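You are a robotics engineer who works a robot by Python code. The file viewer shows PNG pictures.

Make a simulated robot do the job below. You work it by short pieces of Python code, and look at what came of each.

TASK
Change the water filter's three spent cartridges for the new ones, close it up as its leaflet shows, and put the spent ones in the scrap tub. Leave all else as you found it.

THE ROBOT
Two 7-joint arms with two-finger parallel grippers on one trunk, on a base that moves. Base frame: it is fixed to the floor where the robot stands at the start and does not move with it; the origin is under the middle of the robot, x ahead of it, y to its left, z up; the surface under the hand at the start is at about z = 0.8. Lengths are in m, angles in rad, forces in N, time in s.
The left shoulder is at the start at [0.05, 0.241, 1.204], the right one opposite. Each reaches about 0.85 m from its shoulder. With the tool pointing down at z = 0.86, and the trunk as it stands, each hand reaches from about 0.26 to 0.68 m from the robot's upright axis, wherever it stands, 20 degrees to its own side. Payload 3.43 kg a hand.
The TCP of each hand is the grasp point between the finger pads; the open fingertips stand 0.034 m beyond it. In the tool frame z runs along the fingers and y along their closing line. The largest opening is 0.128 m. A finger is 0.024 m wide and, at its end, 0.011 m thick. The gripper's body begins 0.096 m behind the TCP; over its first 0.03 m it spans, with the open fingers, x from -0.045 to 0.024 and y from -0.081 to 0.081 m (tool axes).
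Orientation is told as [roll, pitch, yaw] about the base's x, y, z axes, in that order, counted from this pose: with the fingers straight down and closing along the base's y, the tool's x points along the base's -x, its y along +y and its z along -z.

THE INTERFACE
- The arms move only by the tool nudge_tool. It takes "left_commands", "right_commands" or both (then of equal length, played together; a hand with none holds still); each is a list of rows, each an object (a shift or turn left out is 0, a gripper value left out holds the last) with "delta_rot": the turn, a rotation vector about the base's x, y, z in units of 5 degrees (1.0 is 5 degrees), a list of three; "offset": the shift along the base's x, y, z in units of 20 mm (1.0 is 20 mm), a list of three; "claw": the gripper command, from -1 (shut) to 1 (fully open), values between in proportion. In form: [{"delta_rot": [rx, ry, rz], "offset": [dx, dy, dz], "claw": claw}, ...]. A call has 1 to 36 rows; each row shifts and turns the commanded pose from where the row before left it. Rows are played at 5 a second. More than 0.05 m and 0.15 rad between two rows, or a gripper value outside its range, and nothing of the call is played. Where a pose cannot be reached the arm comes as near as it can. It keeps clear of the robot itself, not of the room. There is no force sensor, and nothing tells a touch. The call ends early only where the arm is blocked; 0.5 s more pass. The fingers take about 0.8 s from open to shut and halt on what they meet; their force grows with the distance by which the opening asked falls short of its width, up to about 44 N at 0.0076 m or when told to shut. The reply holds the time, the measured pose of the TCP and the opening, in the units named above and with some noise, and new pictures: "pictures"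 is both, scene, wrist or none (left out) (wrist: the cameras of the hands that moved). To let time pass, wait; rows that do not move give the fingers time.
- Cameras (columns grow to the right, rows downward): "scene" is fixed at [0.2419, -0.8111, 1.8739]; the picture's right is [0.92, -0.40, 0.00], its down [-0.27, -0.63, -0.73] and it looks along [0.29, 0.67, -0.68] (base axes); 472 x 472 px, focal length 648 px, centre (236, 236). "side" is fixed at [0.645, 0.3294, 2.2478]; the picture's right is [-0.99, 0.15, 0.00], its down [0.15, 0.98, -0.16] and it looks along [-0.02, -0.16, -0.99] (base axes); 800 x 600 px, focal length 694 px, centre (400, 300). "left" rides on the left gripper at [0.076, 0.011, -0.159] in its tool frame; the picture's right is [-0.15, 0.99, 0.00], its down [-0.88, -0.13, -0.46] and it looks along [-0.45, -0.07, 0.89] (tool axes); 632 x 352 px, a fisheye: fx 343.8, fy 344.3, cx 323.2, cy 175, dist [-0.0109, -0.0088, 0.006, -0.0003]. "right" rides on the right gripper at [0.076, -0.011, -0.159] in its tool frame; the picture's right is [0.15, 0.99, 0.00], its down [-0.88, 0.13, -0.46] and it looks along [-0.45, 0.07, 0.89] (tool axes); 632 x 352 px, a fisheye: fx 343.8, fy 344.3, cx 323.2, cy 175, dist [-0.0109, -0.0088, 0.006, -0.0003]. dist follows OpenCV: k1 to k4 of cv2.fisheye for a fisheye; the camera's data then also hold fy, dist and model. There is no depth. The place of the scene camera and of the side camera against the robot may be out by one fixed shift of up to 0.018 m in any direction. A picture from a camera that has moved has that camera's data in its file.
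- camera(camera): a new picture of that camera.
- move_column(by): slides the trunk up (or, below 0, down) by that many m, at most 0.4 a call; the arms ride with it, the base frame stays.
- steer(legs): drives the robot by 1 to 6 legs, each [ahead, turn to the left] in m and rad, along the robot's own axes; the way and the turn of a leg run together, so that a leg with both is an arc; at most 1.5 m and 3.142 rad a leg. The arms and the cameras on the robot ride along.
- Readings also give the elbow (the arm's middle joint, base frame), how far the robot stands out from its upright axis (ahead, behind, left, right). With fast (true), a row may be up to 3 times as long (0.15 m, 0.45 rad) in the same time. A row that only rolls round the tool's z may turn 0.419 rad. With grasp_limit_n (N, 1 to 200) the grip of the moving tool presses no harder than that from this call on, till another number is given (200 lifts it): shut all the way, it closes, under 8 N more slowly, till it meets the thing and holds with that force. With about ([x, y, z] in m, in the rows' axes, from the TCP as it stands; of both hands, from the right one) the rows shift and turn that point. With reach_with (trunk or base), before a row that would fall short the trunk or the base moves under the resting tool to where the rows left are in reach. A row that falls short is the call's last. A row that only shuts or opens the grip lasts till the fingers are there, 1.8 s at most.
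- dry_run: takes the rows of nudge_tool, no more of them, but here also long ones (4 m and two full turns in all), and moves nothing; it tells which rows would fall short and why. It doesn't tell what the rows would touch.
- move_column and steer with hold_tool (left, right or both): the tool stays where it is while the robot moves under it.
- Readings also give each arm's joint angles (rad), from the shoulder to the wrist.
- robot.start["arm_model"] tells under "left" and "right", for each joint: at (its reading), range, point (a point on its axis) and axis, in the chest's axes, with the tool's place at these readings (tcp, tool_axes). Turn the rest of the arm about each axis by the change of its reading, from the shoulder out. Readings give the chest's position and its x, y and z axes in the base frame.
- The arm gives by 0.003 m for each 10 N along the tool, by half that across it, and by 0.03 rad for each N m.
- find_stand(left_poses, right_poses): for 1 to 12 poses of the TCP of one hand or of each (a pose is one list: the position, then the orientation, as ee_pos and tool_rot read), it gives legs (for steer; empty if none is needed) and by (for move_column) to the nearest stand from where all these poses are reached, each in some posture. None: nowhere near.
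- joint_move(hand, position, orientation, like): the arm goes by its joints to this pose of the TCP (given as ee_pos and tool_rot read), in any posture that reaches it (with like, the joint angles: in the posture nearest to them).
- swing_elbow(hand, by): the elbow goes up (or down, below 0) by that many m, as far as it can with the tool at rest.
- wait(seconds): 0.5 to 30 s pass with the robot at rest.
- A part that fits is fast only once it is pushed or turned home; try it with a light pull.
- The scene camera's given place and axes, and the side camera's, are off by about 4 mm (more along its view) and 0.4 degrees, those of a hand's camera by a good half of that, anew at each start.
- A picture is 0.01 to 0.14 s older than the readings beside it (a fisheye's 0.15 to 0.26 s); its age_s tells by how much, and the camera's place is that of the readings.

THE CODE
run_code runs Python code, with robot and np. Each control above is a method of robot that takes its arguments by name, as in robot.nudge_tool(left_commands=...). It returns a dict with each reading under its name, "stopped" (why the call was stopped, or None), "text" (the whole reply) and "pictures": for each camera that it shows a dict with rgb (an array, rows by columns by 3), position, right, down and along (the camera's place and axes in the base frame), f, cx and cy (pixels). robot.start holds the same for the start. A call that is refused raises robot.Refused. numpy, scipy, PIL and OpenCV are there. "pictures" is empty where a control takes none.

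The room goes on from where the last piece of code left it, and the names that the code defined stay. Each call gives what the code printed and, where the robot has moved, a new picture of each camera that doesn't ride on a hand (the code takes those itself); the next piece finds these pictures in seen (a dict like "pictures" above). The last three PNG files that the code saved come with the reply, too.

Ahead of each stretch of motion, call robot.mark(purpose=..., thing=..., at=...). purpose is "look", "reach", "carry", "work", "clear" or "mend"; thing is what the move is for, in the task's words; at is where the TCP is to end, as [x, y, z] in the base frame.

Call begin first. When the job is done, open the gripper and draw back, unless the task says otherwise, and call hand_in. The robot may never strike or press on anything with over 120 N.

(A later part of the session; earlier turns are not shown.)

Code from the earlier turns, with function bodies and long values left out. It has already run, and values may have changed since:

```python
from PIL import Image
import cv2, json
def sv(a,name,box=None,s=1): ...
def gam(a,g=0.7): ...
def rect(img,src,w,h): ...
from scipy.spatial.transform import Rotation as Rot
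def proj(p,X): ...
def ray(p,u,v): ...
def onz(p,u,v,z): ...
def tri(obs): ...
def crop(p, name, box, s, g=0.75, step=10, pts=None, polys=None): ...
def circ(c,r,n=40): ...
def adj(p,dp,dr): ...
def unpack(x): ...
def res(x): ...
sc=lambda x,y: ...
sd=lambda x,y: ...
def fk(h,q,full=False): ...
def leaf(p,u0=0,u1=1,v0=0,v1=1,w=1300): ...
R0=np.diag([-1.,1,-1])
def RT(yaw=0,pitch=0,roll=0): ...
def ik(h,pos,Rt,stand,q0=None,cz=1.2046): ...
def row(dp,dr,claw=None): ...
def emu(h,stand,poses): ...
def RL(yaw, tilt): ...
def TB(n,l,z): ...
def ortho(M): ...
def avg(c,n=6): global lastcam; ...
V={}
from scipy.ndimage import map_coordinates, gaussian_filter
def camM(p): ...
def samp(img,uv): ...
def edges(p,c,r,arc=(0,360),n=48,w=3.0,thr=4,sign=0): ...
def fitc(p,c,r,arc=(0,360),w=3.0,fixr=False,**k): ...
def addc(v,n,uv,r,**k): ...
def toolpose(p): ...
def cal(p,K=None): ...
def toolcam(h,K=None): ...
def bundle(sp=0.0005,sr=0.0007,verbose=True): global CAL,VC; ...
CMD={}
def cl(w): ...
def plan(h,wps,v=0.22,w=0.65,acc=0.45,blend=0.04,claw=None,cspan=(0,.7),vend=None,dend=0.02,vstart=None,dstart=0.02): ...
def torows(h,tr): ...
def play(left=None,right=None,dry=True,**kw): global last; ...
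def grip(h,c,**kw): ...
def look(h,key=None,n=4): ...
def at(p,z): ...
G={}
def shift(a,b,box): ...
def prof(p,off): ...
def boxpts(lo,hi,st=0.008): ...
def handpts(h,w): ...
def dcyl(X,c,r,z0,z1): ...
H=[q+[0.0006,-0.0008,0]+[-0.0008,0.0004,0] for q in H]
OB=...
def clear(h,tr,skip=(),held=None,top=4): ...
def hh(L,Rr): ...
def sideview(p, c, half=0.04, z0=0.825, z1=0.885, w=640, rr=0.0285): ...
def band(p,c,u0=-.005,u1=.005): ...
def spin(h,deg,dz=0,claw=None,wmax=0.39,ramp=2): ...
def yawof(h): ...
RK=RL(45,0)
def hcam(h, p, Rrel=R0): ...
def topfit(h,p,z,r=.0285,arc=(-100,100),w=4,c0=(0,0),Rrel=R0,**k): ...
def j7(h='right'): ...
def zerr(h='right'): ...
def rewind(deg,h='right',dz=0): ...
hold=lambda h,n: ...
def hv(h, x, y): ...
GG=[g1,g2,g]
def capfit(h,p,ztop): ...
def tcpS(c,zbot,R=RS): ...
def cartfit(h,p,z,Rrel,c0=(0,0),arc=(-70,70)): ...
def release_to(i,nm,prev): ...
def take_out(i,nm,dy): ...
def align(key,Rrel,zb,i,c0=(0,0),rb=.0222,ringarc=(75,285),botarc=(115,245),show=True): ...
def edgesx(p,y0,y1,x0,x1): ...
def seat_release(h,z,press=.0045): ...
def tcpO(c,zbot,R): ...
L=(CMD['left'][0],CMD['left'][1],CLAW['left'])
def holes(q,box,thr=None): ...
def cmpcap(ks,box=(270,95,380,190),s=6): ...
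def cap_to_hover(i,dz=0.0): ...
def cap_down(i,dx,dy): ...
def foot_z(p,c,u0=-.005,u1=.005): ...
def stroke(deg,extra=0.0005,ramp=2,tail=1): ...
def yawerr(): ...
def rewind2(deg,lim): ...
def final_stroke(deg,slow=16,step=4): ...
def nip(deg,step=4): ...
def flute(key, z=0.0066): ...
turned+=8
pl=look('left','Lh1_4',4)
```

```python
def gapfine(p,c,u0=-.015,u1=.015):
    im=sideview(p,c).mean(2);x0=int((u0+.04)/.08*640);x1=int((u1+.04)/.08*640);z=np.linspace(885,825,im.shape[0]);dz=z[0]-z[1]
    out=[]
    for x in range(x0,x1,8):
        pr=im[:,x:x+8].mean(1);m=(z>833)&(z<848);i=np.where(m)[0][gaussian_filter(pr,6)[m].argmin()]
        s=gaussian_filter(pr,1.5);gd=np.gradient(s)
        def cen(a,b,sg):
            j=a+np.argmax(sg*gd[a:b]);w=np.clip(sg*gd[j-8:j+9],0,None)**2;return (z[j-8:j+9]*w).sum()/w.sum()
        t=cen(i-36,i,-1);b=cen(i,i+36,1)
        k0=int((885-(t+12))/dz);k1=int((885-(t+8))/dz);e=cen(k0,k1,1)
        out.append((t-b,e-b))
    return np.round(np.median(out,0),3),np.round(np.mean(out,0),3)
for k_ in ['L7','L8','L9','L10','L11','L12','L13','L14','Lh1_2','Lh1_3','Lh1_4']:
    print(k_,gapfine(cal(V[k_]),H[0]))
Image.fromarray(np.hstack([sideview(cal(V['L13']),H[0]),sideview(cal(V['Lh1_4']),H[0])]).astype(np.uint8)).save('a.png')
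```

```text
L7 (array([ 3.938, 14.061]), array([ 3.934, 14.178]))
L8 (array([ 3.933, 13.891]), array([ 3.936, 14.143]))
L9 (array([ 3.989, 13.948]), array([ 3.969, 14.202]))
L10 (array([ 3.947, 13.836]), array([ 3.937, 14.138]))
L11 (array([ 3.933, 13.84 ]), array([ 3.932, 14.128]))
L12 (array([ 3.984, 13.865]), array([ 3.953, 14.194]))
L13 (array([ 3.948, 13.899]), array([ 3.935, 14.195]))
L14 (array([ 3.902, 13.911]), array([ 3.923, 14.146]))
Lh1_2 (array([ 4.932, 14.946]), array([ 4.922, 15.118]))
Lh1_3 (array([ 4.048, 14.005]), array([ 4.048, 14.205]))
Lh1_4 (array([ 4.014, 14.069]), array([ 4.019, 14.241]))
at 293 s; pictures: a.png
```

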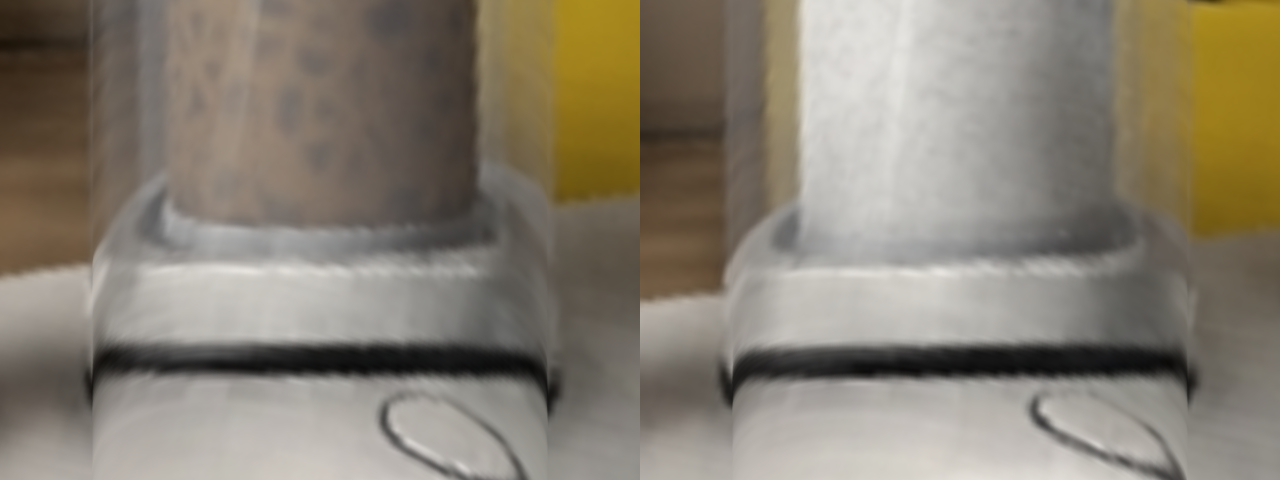

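```python
def light_pull(i):
    p,R=CMD['right'];R2=Rot.from_euler('z',yawerr()*1e-3*0.8).as_matrix()@R
    z0=last['right_ee_pos'][2]
    robot.mark(purpose='work',thing='light pull on the %s housing'%['first','second','third'][i],at=list(p+[0,0,0.0045]))
    play(right=[(p+[0,0,0.002],R2,-1),(p+[0,0,0.0045],R2,-1),(p+[0,0,0.0045],R2,-1)],dry=False)
    look('right',f'h{i+1}_pull',4);pl=look('left',f'Lh{i+1}_pull',4)
    return pl
pl=light_pull(0);print(gapfine(pl,H[0]))
```

```text
right n 3 t 293.8 cmd [ 0.5399 -0.045   0.987 ] err mm [ 2.1 -0.4 -2.6] mrad [-1.  0.  2.] open 0.0585 elbow [0.4988, -0.3415, 1.2552] chest z 1.2042
  cam tool pose [ 0.5404 -0.045   0.9842] -cmd mm [ 0.5 -0.  -2.8] mrad [-1.1 -0.9  3.7]
  cam tool pose [ 0.5094 -0.0998  0.8681] -cmd mm [ 1.3 -0.7  1.2] mrad [-7.4 -8.9 -2.1]
(array([ 4.013, 14.03 ]), array([ 4.005, 14.207]))
at 294 s; pictures: scene, side
```

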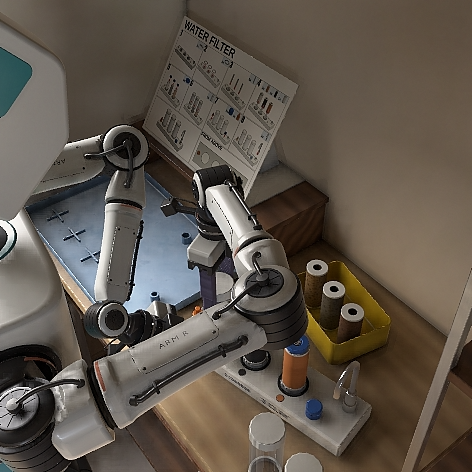

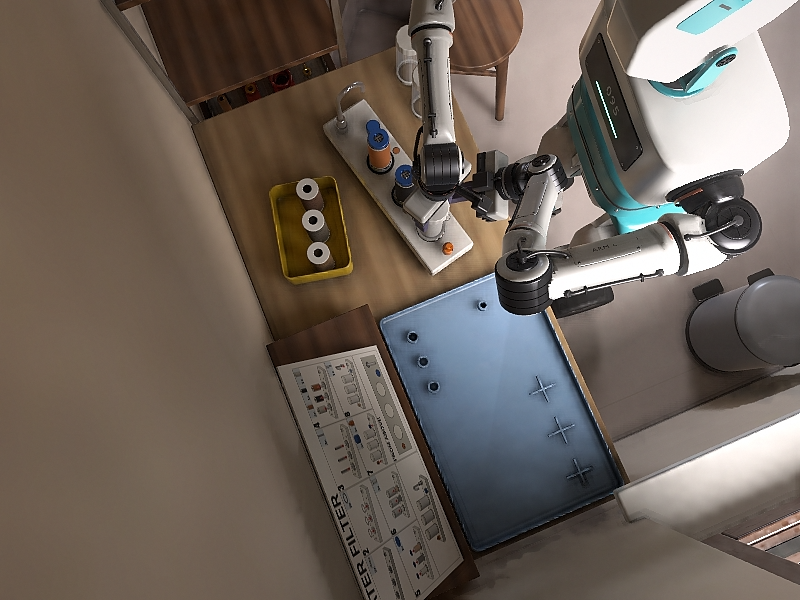

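```python
OB['H1']=(H[0],0.029,0.83,0.991);OB.pop('P1',None)
k=CMD['right'][0]
robot.mark(purpose='clear',thing='first housing',at=list(at(k,1.045)))
grip('right',cl(0.072),grasp_limit_n=200)
P=G['P2']+np.array([-0.0007,0.0005,0])
R1=CMD['right'][1]
tr=plan('right',[(at(k,1.045),R1),(at(P,1.045),RK),(P,RK)],v=0.22,w=1.0,blend=[0.02,0.035],vend=0.1,dend=0.03)
print(np.round([np.r_[t[0],np.degrees(Rot.from_matrix(t[1]@R0.T).as_euler('xyz')[2])] for t in tr],3));print('hh',min(hh(L,t) for t in tr));clear('right',tr[2:],skip=('P2',),top=6)
```

```text
right n 1 t 294.5 cmd [ 0.5399 -0.045   0.987 ] err mm [ 0.8 -1.2  1.3] mrad [-1.  0.  2.] open 0.0713 elbow [0.4939, -0.3413, 1.2579] chest z 1.2044
[[  0.54   -0.045   0.996 -49.36 ]
 [  0.54   -0.045   1.021 -49.36 ]
 [  0.539  -0.05    1.041 -47.818]
 [  0.538  -0.065   1.045 -42.823]
 [  0.534  -0.092   1.045 -33.67 ]
 [  0.531  -0.125   1.045 -22.631]
 [  0.527  -0.158   1.045 -11.592]
 [  0.523  -0.191   1.045  -0.553]
 [  0.519  -0.224   1.045  10.486]
 [  0.516  -0.257   1.045  21.526]
 [  0.512  -0.289   1.045  32.39 ]
 [  0.509  -0.312   1.042  40.121]
 [  0.508  -0.324   1.028  44.203]
 [  0.508  -0.327   0.995  45.   ]
 [  0.508  -0.327   0.969  45.   ]
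 [  0.508  -0.327   0.95   45.   ]
 [  0.508  -0.327   0.941  45.   ]]
hh 0.028001919377640107
right clear [('P3', 0.014), ('H1', 0.016), ('H2', 0.049), ('spout', 0.066), ('H3', 0.082), ('knob', 0.103)]
at 295 s; pictures: scene, side
```

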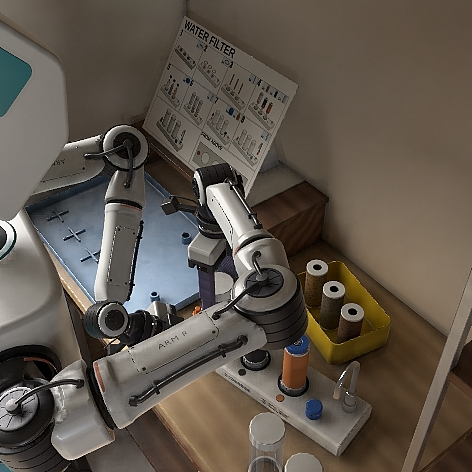

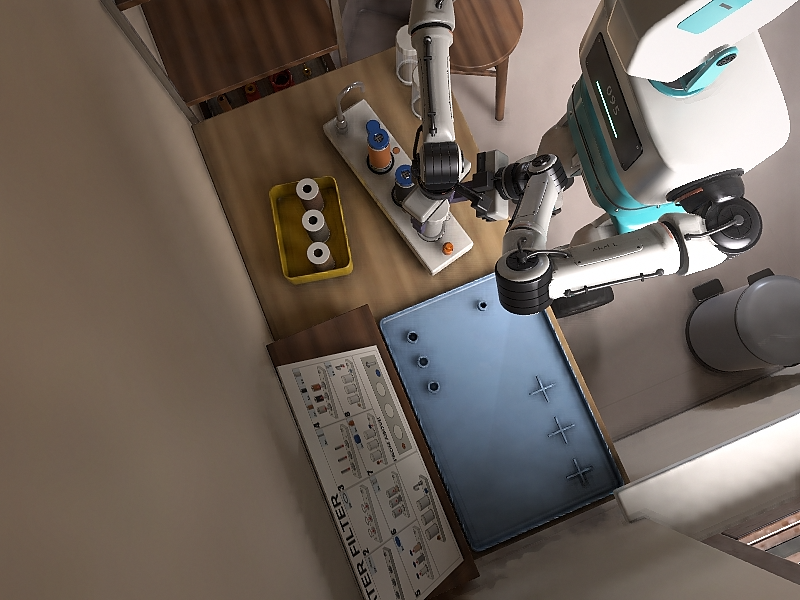

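```python
tr=plan('right',[(at(k,1.045),R1),(at(P,1.045),RK),(P,RK)],v=0.22,w=0.72,blend=[0.02,0.035],vend=0.1,dend=0.03)
robot.mark(purpose='reach',thing='clear housing of the second cartridge',at=list(P))
play(right=tr+tr[-1:])
def hlook(key):
    look('right',key,4);print('top',topfit('right',V[key],0.0066))
    q=hcam('right',V[key]);foot=fitc(q,[0,0,-0.1405],0.0285,arc=(100,260),w=3);print('foot',foot)
    crop(q,'a.png',(230,50,420,240),5,polys=[circ(foot[0],foot[1]),circ([0,0,0.0066],0.0285)])
hlook('h2_p')
```

```text
right n 21 t 298.9 cmd [ 0.5076 -0.3266  0.9408] err mm [ 0.4 -0.   0.2] mrad [-1. -1. -0.] open 0.0713 elbow [0.3855, -0.5993, 1.2029] chest z 1.2071
  cam tool pose [ 0.5069 -0.3281  0.9406] -cmd mm [-0.6 -1.5 -0.2] mrad [-1.  -1.6  0.9]
top (array([-0.001 , -0.001 ,  0.0066]), np.float64(0.028805326640651448), np.float64(0.7428060453319304), 28)
foot (array([ 0.0011, -0.002 , -0.1405]), np.float64(0.029759202637446778), np.float64(0.2107507144538519), 48)
at 299 s; pictures: scene, side, a.png
```

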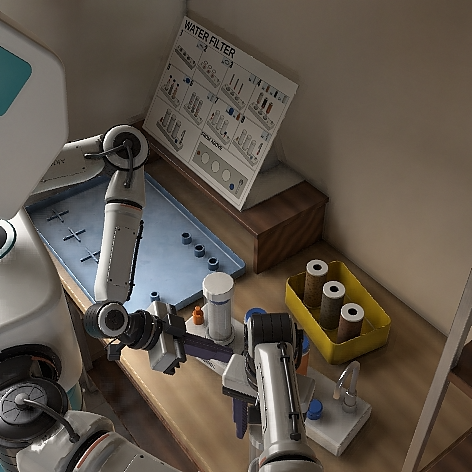

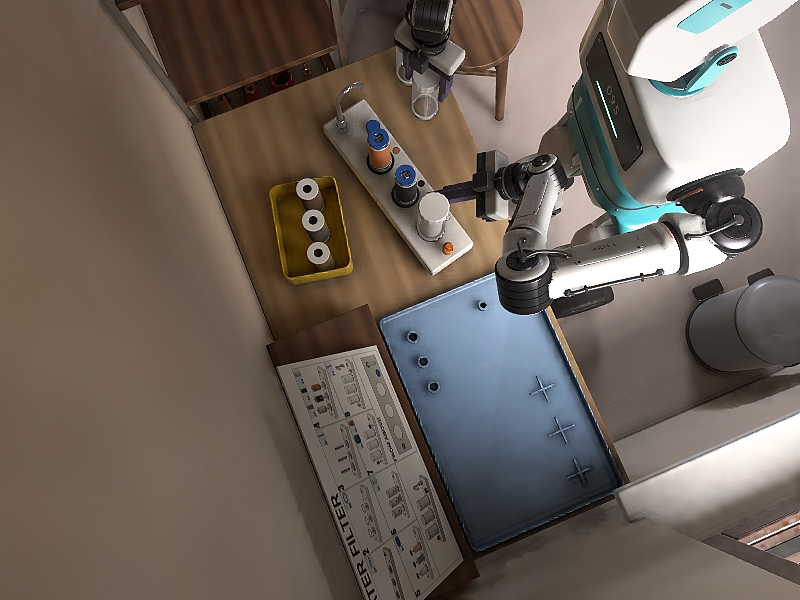

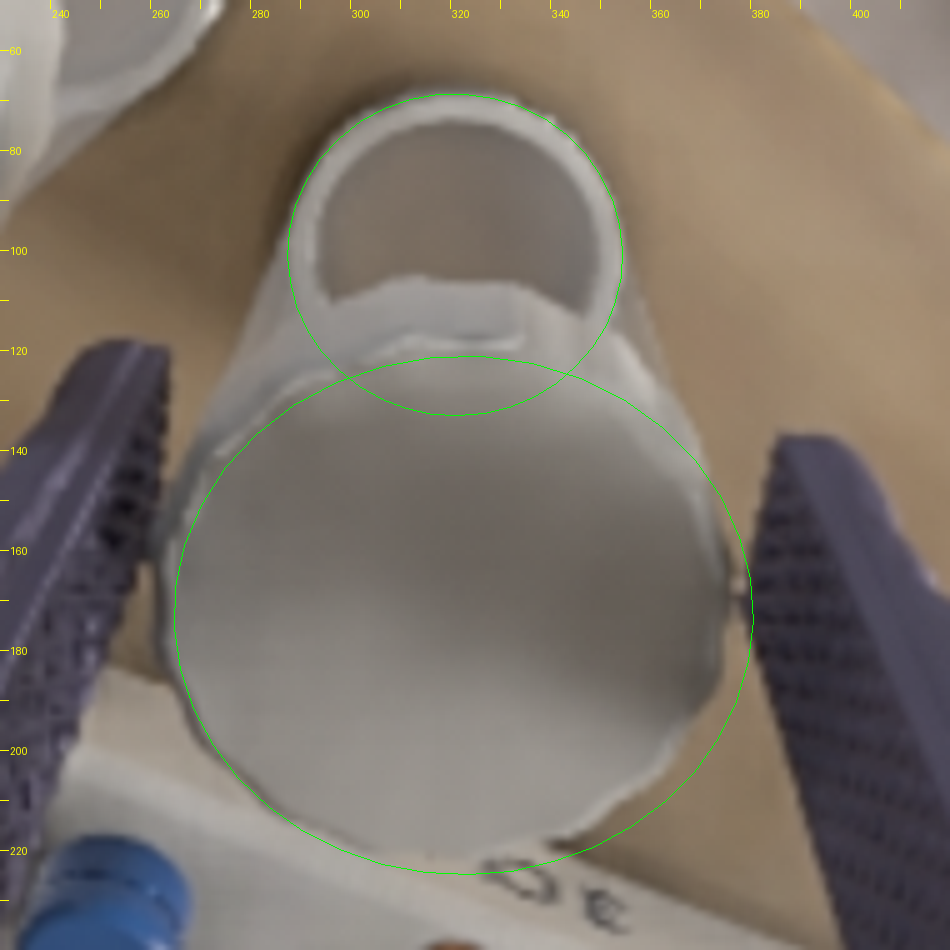

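```python
def h_to_hover(i,dx,dy,g):
    k=CMD['right'][0]+hv('right',dx,dy)
    play(right=[(k,RK,cl(0.072)),(k,RK,-1)],dry=False,grasp_limit_n=200)
    op=last['right_opening'];assert 0.056<op<0.060,op
    hlook(f'h{i}_g')
    tr=plan('right',[(at(k,1.00),RK),(at(k,1.138),RL(105,0)),(at(g,1.138),RL(222,0)),(at(g,1.114),RL(222,0))],v=0.22,w=1.3,blend=[0.03,0.03,0.018],vend=0.07,dend=0.012)
    print('hh',min(hh(L,t) for t in tr));clear('right',tr,skip=(f'P{i}',),held=(0.029,-0.1435,0.0066),top=6)
    return tr
def h_hover(i,tr):
    robot.mark(purpose='carry',thing='clear housing over the %s cartridge'%{2:'second',3:'third'}[i],at=list(at(tr[-1][0],0.99)))
    play(right=tr+tr[-1:],fast=True);print(j7())
    key=f'h{i}_o';look('right',key,6)
    q=hcam('right',V[key]);zt=toolpose(V[key])[0][2]
    print('top',topfit('right',V[key],0.0066))
    foot=fitc(q,[0,0,-0.1405],0.029,arc=(100,260),w=3);print('foot',foot)
    print('ring',fitc(q,[0,0,0.8395-zt],.0295,arc=(100,260),w=2.5,sign=1))
    crop(q,'a.png',(260,10,390,140),8,g=0.7)
    crop(q,'b.png',(260,10,390,140),8,g=0.7,polys=[circ(foot[0],foot[1]),circ([0,0,0.963-zt],0.02),circ([0,0,0.8395-zt],0.0295)])
tr=h_to_hover(2,-0.0012,-0.0019,GG[1])
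```

```text
right n 2 t 300.3 cmd [ 0.5081 -0.3288  0.9408] err mm [ 0.7  0.7 -0.6] mrad [-1. -6.  1.] open 0.0577 elbow [0.3867, -0.6025, 1.2018] chest z 1.207
  cam tool pose [ 0.508  -0.3296  0.9405] -cmd mm [-0.1 -0.8 -0.3] mrad [-0.8 -6.   0.7]
top (array([0.0014, 0.0004, 0.0066]), np.float64(0.027711767414157155), np.float64(0.5933404956447436), 43)
foot (array([ 0.0019,  0.001 , -0.1405]), np.float64(0.029830132919141307), np.float64(0.3655036214929446), 48)
hh 0.11410786545980493
right clear [('held-H2', 0.009), ('P3', 0.016), ('held-P3', 0.03), ('held-H1', 0.033), ('held-H3', 0.034), ('spout', 0.072)]
at 300 s; pictures: scene, side, a.png
```

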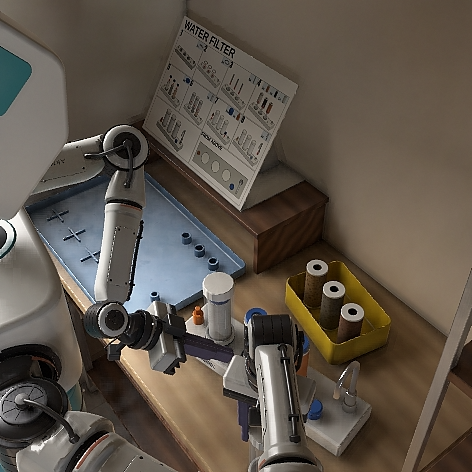

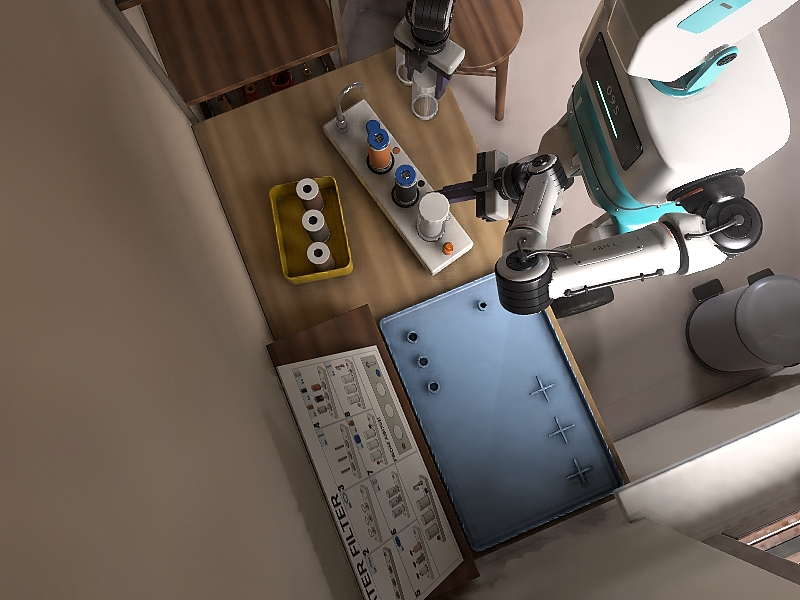

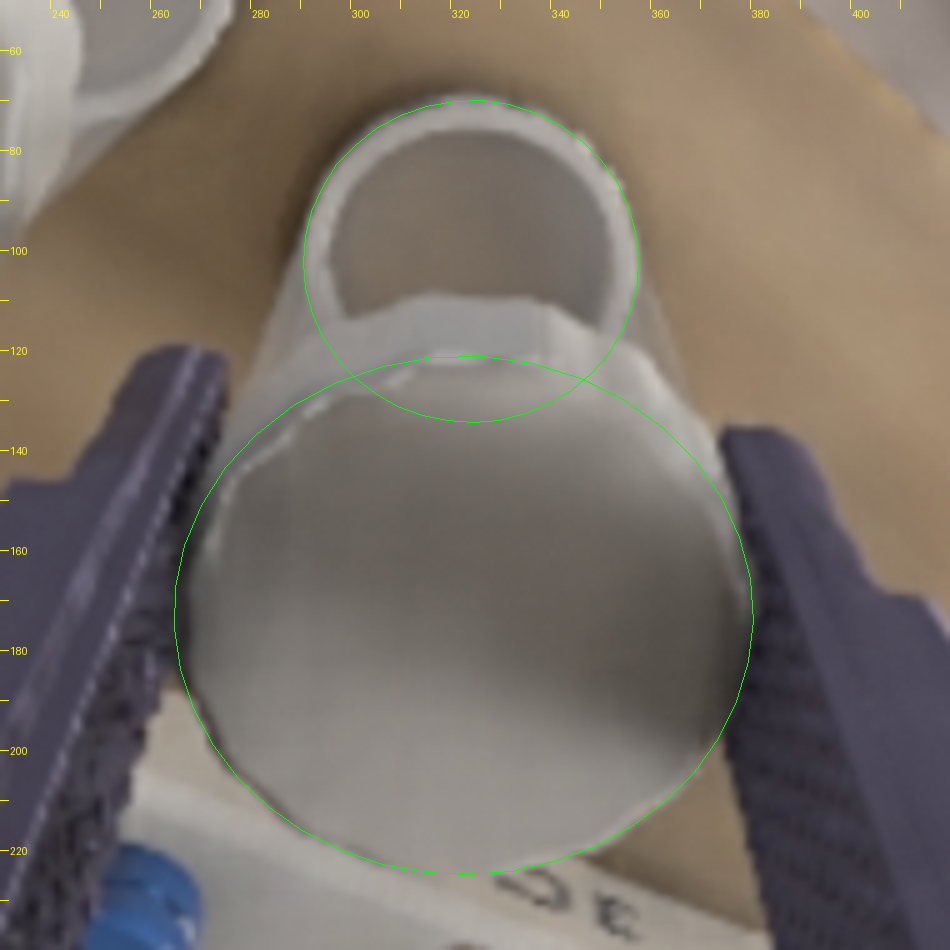

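```python
h_hover(2,tr)
```

```text
right n 19 t 304.3 cmd [ 0.5821 -0.1255  1.114 ] err mm [ 1.9 -0.5 -0.4] mrad [ 5. -2. -3.] open 0.0577 elbow [0.4875, -0.4052, 1.2881] chest z 1.2041
-2.569
  cam tool pose [ 0.5833 -0.1258  1.1138] -cmd mm [ 1.1 -0.3 -0.2] mrad [ 5.1 -1.4 -2.8]
top (array([-0.0002,  0.0001,  0.0066]), np.float64(0.02860200041033227), np.float64(0.6293249033369871), 41)
foot (array([ 0.0009, -0.0003, -0.1405]), np.float64(0.029287042556197598), np.float64(0.3140285817506919), 48)
ring (array([ 0.0013, -0.0011, -0.2743]), np.float64(0.029106489893359812), np.float64(0.14493433204783251), 48)
at 304 s; pictures: scene, side, a.png, b.png
```

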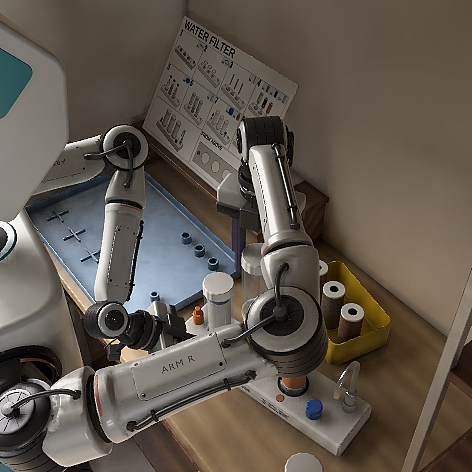

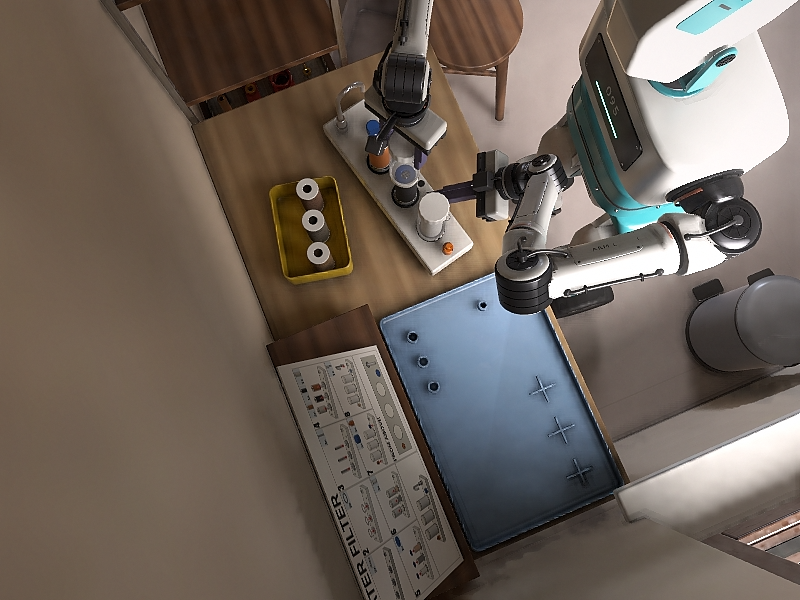

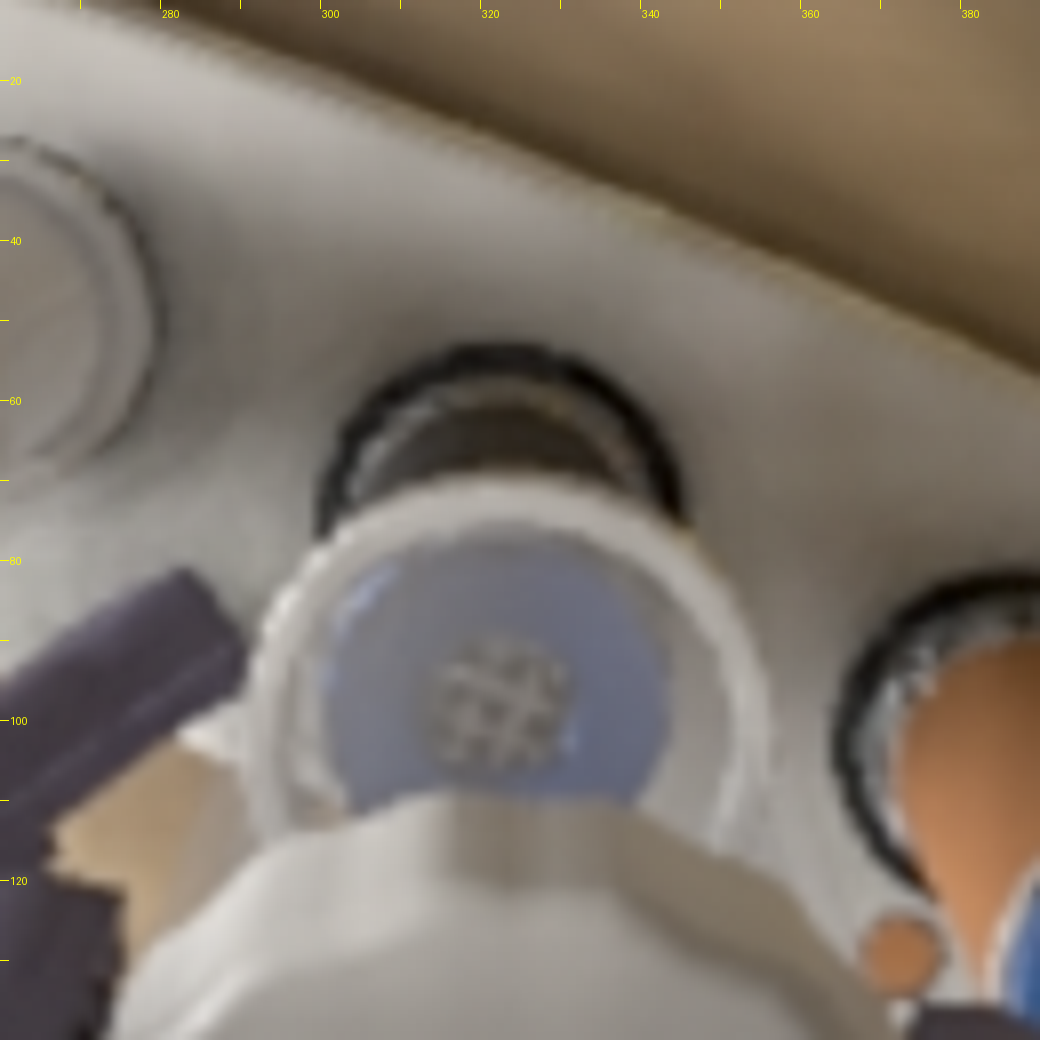

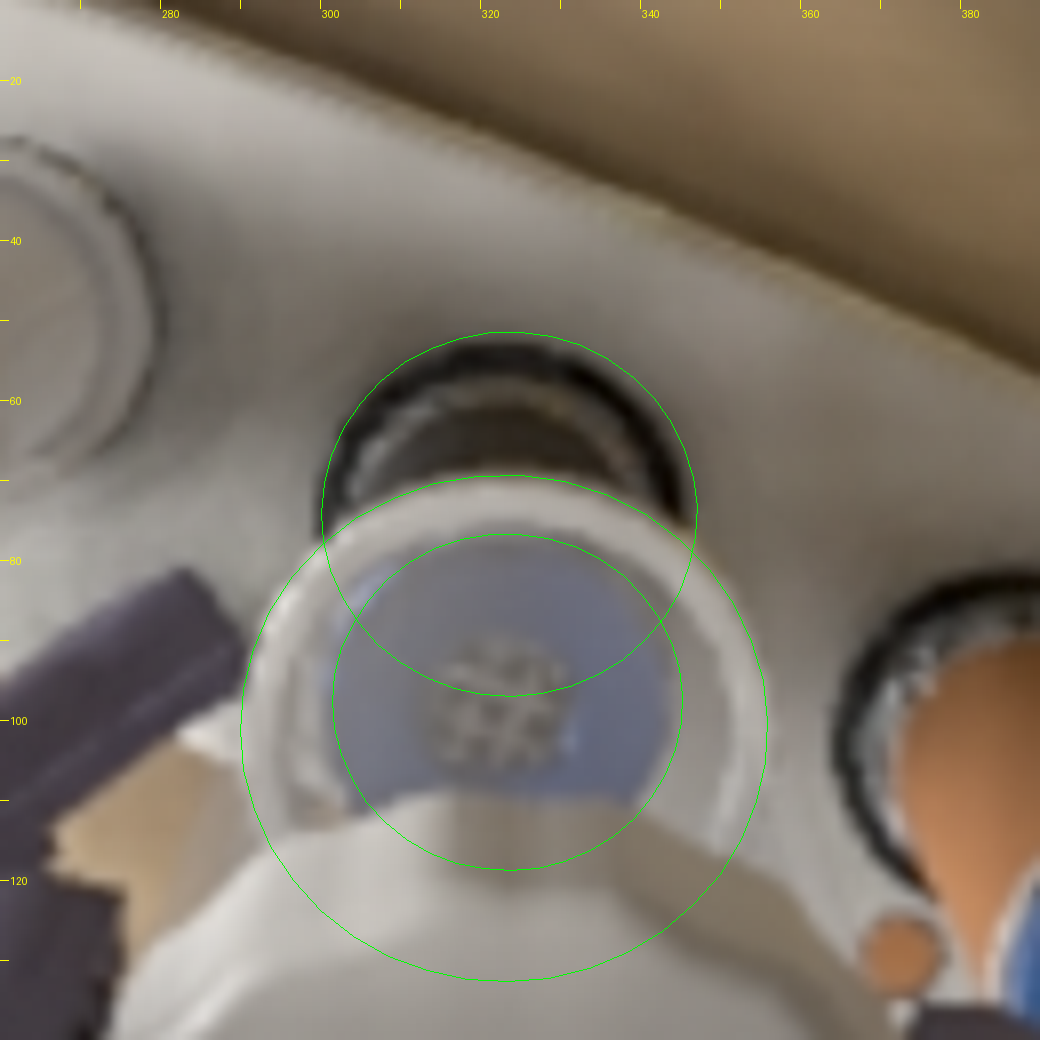

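```python
def h_down(i,dx,dy,g):
    k=CMD['right'][0]+hv('right',dx,dy)
    play(right=plan('right',[(at(k,1.108),None),(at(k,1.087),None)],v=0.055,blend=0.003))
    assert zerr()<0.003,zerr()
    k2=(k+g)/2
    tr=plan('right',[(at(k2,0.988),None)],v=0.14,vend=0.03,dend=0.012)
    print('hh',min(hh(L,t) for t in tr))
    play(right=tr+tr[-1:])
    pl=look('left',f'Lh{i}_0',4)
    Image.fromarray(sideview(pl,H[i-1]).astype(np.uint8)).save('a.png')
    look('right',f'h{i}_d',4);print(topfit('right',V[f'h{i}_d'],0.0066),j7());crop(V[f'h{i}_d'],'b.png',(230,40,420,240),4)
    return pl
pl=h_down(2,0.0,-0.0014,GG[1])
print(foot_z(pl,H[1],0.017,0.022),foot_z(pl,H[1],-0.022,-0.017))
```

```text
right n 3 t 305.3 cmd [ 0.5812 -0.1245  1.087 ] err mm [ 0.3 -0.2  0.5] mrad [ 3. -0. -4.] open 0.0577 elbow [0.4898, -0.4112, 1.2755] chest z 1.2045
hh 0.08034543472199086
right n 8 t 307.0 cmd [ 0.5817 -0.125   0.988 ] err mm [0.8 0.1 3.2] mrad [ 6. -2. -3.] open 0.0578 elbow [0.4971, -0.4146, 1.2287] chest z 1.2053
  cam tool pose [ 0.5091 -0.0998  0.868 ] -cmd mm [ 1.  -0.7  1.2] mrad [-6.7 -9.5 -1.8]
  cam tool pose [ 0.583  -0.1254  0.9907] -cmd mm [ 1.3 -0.4  2.7] mrad [ 3.   0.3 -2.4]
(array([ 0.001 , -0.0009,  0.0066]), np.float64(0.027748353824140228), np.float64(0.4365955965752376), 46) -2.529
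[838.15  10.02] [837.4    5.51]
at 307 s; pictures: scene, side, a.png, b.png
```

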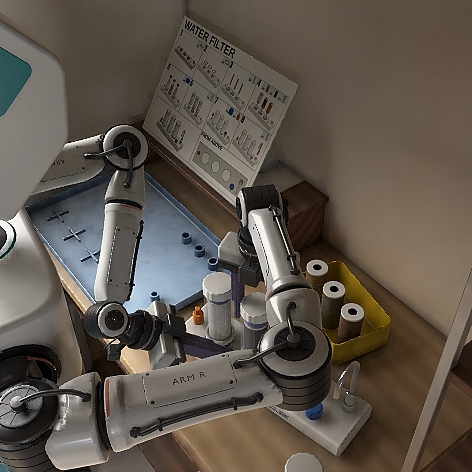

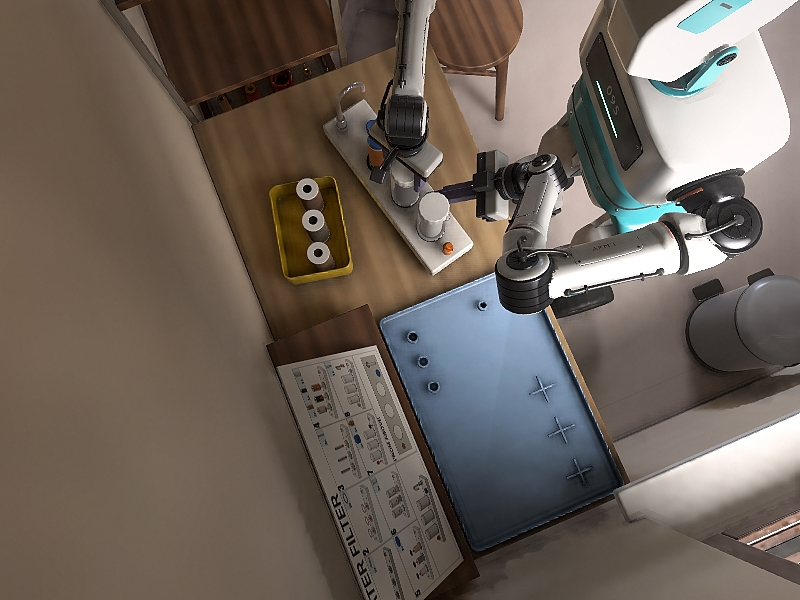

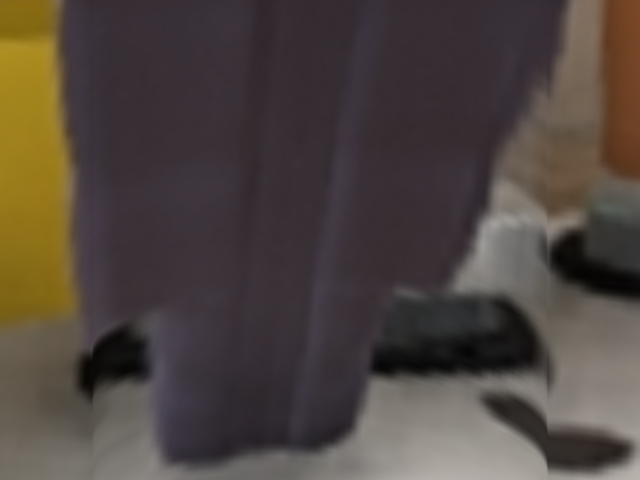

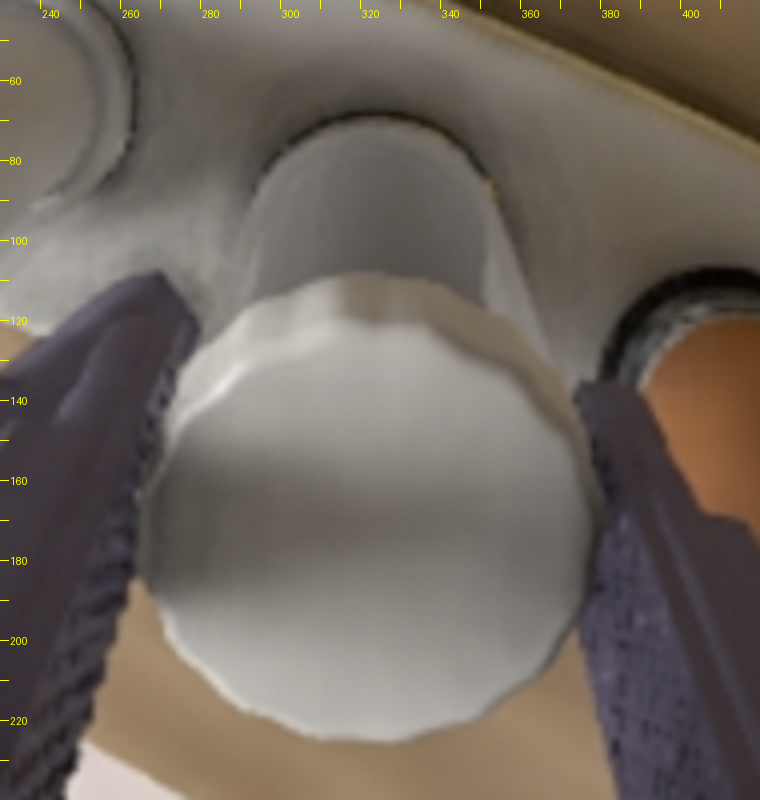

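```python
deg=np.degrees(2.8-j7());print(deg)
robot.mark(purpose='work',thing='screw the second housing home',at=list(at(CMD['right'][0],0.983)))
clear('right',[(t[0],t[1],cl(0.069)) for t in spin('right',-deg,dz=-0.005)],skip=('H2','P2'))
stroke(deg,extra=0.0);turned=deg
print(j7(),turned,yawerr())
pl=look('left','Lh2_1',4);print(foot_z(pl,H[1],0.012,0.02))
Image.fromarray(sideview(pl,H[1]).astype(np.uint8)).save('a.png')
```

```text
305.3292090252157
right clear [('H1', 0.009), ('H3', 0.022), ('spout', 0.102), ('inlet', 0.118)]
right n 17 t 310.6 cmd [ 0.5817 -0.125   0.9855] err mm [ 1.2 -1.5  3.6] mrad [ 6.  5. -5.] open 0.0577 elbow [0.489, -0.405, 1.2705] chest z 1.2043
2.772 305.3292090252157 -4.6
  cam tool pose [ 0.509  -0.0999  0.8681] -cmd mm [ 0.8 -0.8  1.2] mrad [-6.9 -9.2 -1.9]
[838.15   7.64]
at 311 s; pictures: scene, side, a.png
```

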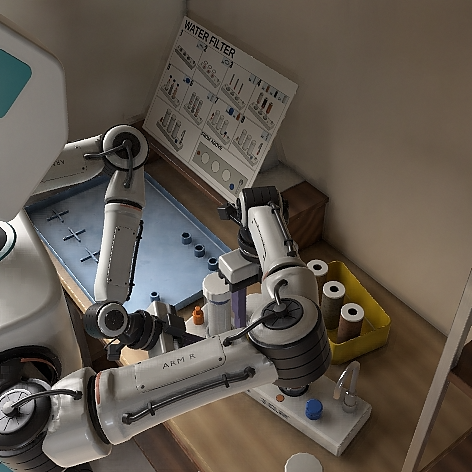

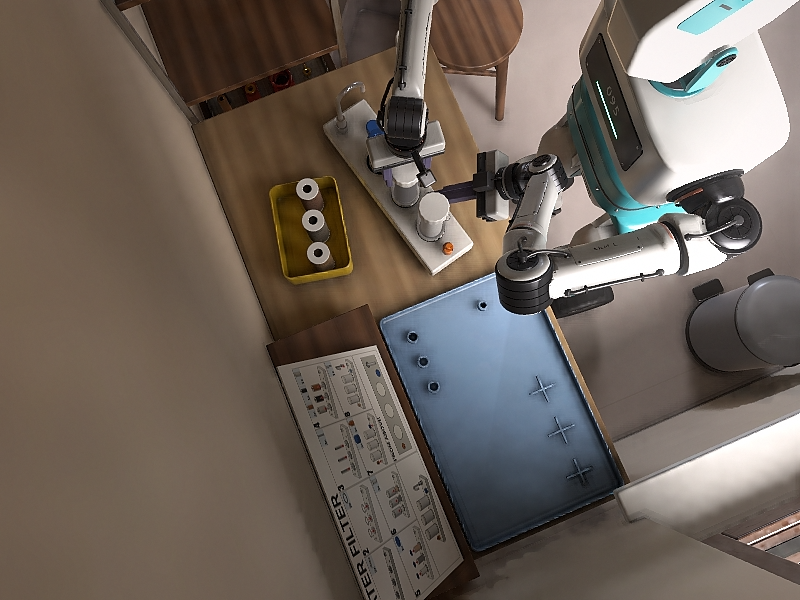

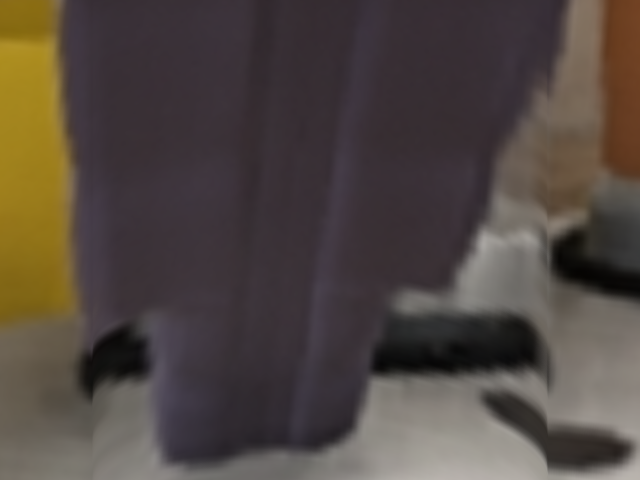

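```python
rewind(320,dz=0.0015);print(j7(),last['right_opening'])
stroke(320);turned+=320
print(j7(),turned,yawerr())
pl=look('left','Lh2_2',4);print(foot_z(pl,H[1],0.012,0.02),gapfine(pl,H[1],0.010,0.022))
for k_ in ['L10','L11','L12']:print(k_,gapfine(cal(V[k_]),H[1],0.010,0.022),gapfine(cal(V[k_]),H[2]))
Image.fromarray(sideview(pl,H[1]).astype(np.uint8)).save('a.png')
```

```text
right n 1 t 311.3 cmd [ 0.5817 -0.125   0.987 ] err mm [ 0.4 -1.4  0.5] mrad [ 4.  4. -7.] open 0.0688 elbow [0.489, -0.405, 1.2705] chest z 1.2042
right n 17 t 315.2 cmd [ 0.5817 -0.125   0.987 ] err mm [ 1.2 -1.   0. ] mrad [-0. -2.  3.] open 0.0688 elbow [0.4993, -0.4121, 1.2257] chest z 1.2048
right n 1 t 316.4 cmd [ 0.5817 -0.125   0.987 ] err mm [0.4 0.9 0.6] mrad [ 1. -2. -4.] open 0.0579 elbow [0.4993, -0.4121, 1.2257] chest z 1.2048
-2.786 0.0579
right n 18 t 320.2 cmd [ 0.5817 -0.125   0.9838] err mm [-0.7 -0.   0.9] mrad [ 0.  0. -4.] open 0.0579 elbow [0.4927, -0.4104, 1.2687] chest z 1.2044
2.78 625.3292090252157 -3.6
  cam tool pose [ 0.5092 -0.0997  0.868 ] -cmd mm [ 1.1 -0.6  1.1] mrad [-7.4 -9.2 -1.8]
[838.03   4.89] (array([ 4.732, 15.568]), array([ 4.756, 15.087]))
L10 (array([ 3.858, 15.16 ]), array([ 3.841, 14.267])) (array([ 2.597, 11.29 ]), array([ 3.582, 13.236]))
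L11 (array([ 3.899, 15.208]), array([ 3.887, 14.691])) (array([ 4.787, 17.15 ]), array([ 4.427, 16.055]))
L12 (array([ 6.029, 17.127]), array([ 6.019, 16.292])) (array([ 4.089, 16.719]), array([ 4.013, 15.593]))
at 320 s; pictures: scene, side, a.png
```

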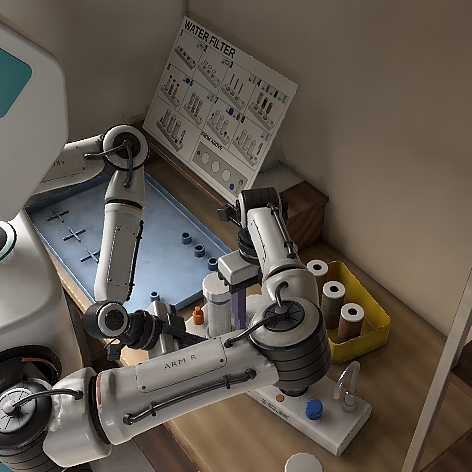

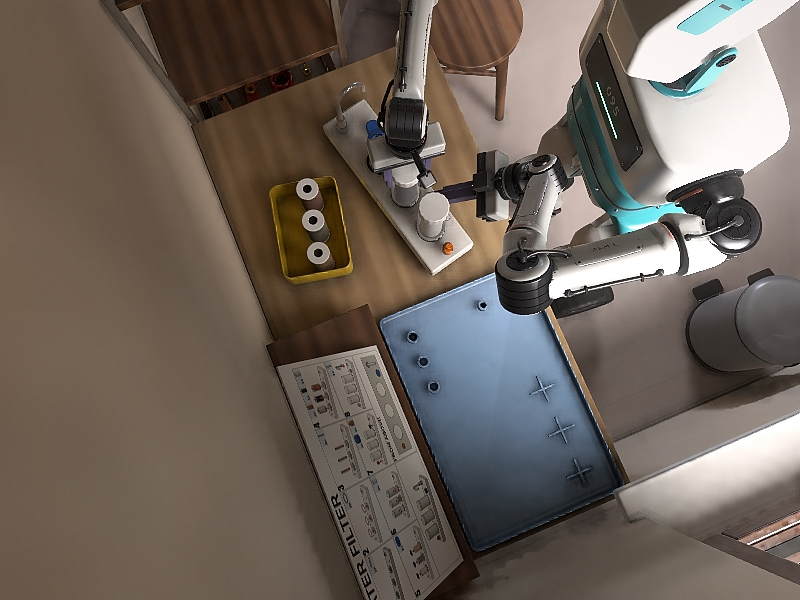

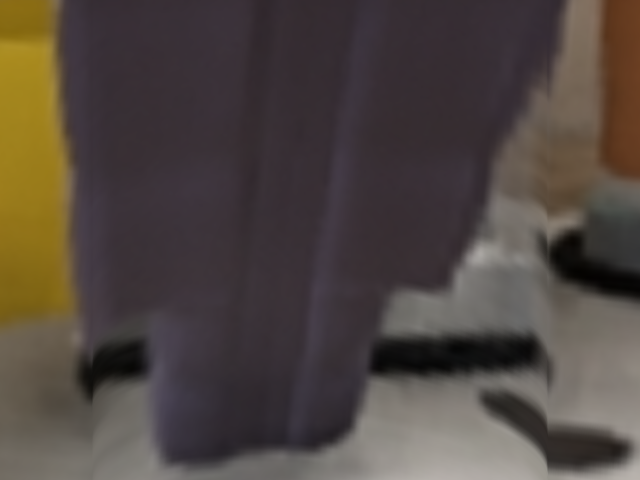

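```python
rewind2(135,24);print(j7(),last['right_opening'],yawerr())
final_stroke(107);turned+=107
print(j7(),turned,yawerr())
look('right','h2_t0',4)
pl=look('left','Lh2_3',4);print(gapfine(pl,H[1],0.010,0.022))
Image.fromarray(sideview(pl,H[1]).astype(np.uint8)).save('a.png')
```

```text
right n 1 t 321.0 cmd [ 0.5817 -0.125   0.9838] err mm [-0.7 -1.7 -0.1] mrad [-2. -0. -2.] open 0.0687 elbow [0.4911, -0.4077, 1.2694] chest z 1.2044
right n 9 t 323.2 cmd [ 0.5817 -0.125   0.9838] err mm [ 2.5 -0.1  0.1] mrad [-0.  1.  4.] open 0.0687 elbow [0.4929, -0.4102, 1.2441] chest z 1.2059
right n 1 t 324.4 cmd [ 0.5817 -0.125   0.9838] err mm [ 0.1 -0.1  0.6] mrad [-0.  1.  4.] open 0.0583 elbow [0.4934, -0.411, 1.2439] chest z 1.2059
0.433 0.0583 4.2
right n 12 t 327.5 cmd [ 0.5817 -0.125   0.9824] err mm [ 0.2 -0.3  1.6] mrad [-3. -2. 12.] open 0.0581 elbow [0.4958, -0.4096, 1.2601] chest z 1.2063
2.285 732.3292090252157 11.7
  cam tool pose [ 0.5813 -0.1253  0.984 ] -cmd mm [-0.3 -0.3  1.6] mrad [-2.1 -1.3 12.6]
  cam tool pose [ 0.5092 -0.0998  0.8681] -cmd mm [ 1.1 -0.7  1.2] mrad [-6.7 -9.7 -1.5]
(array([ 3.966, 14.355]), array([ 3.97 , 13.779]))
at 328 s; pictures: scene, side, a.png
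```

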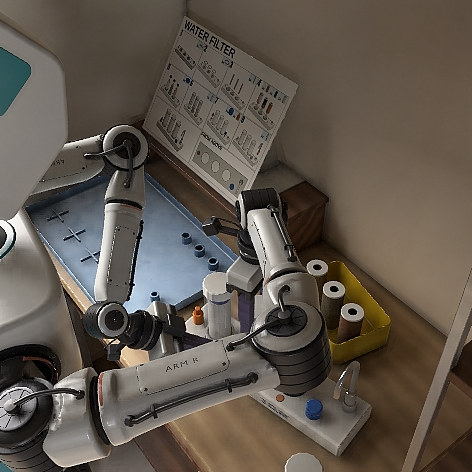

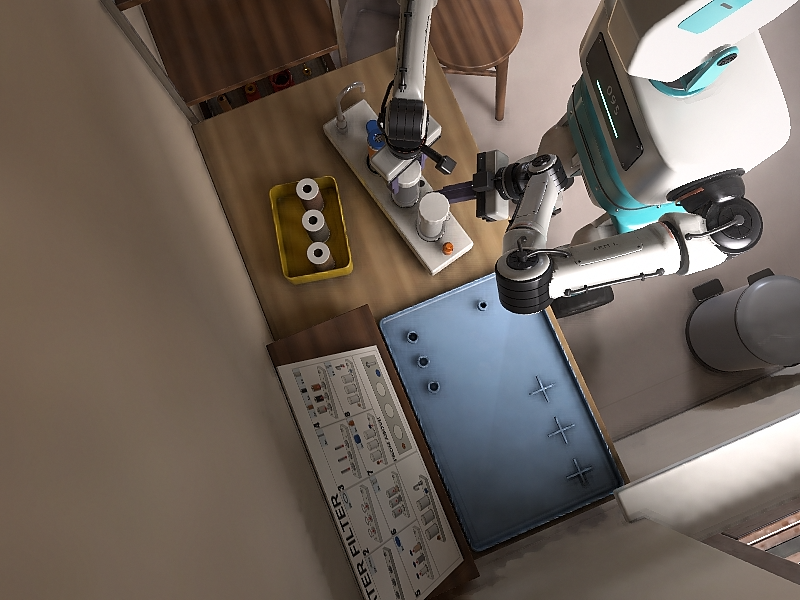

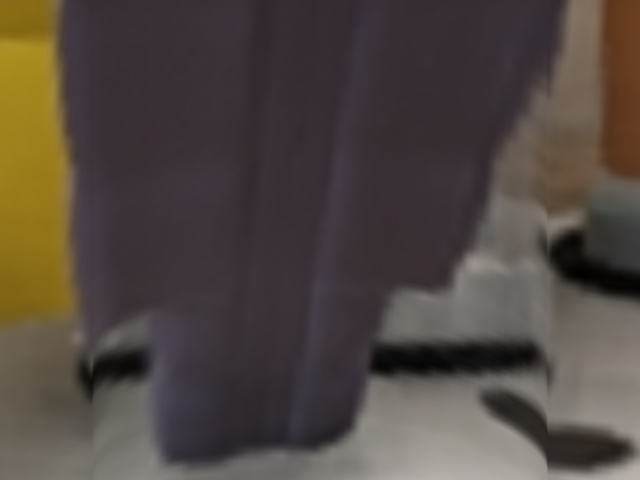

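```python
nip(8);turned+=8
print(j7(),turned,yawerr())
look('right','h2_t1',4)
pl=look('left','Lh2_4',4);print(gapfine(pl,H[1],0.010,0.022))
Image.fromarray(np.vstack([flute('h2_t0'),flute('h2_t1')]).astype(np.uint8)).resize((1440,368),Image.BICUBIC).save('b.png')
```

```text
right n 3 t 328.3 cmd [ 0.5817 -0.125   0.9824] err mm [ 0.  -0.1  1.3] mrad [-3. -1. 33.] open 0.0581 elbow [0.4911, -0.4063, 1.2637] chest z 1.2041
2.398 740.3292090252157 33.3
  cam tool pose [ 0.5816 -0.1251  0.9822] -cmd mm [-0.  -0.1 -0.2] mrad [-3.1 -2.1 33.4]
  cam tool pose [ 0.5089 -0.1     0.8681] -cmd mm [ 0.8 -0.9  1.2] mrad [-7.1 -9.7 -2.2]
(array([ 3.963, 14.831]), array([ 3.923, 14.039]))
at 328 s; pictures: scene, side, b.png
```

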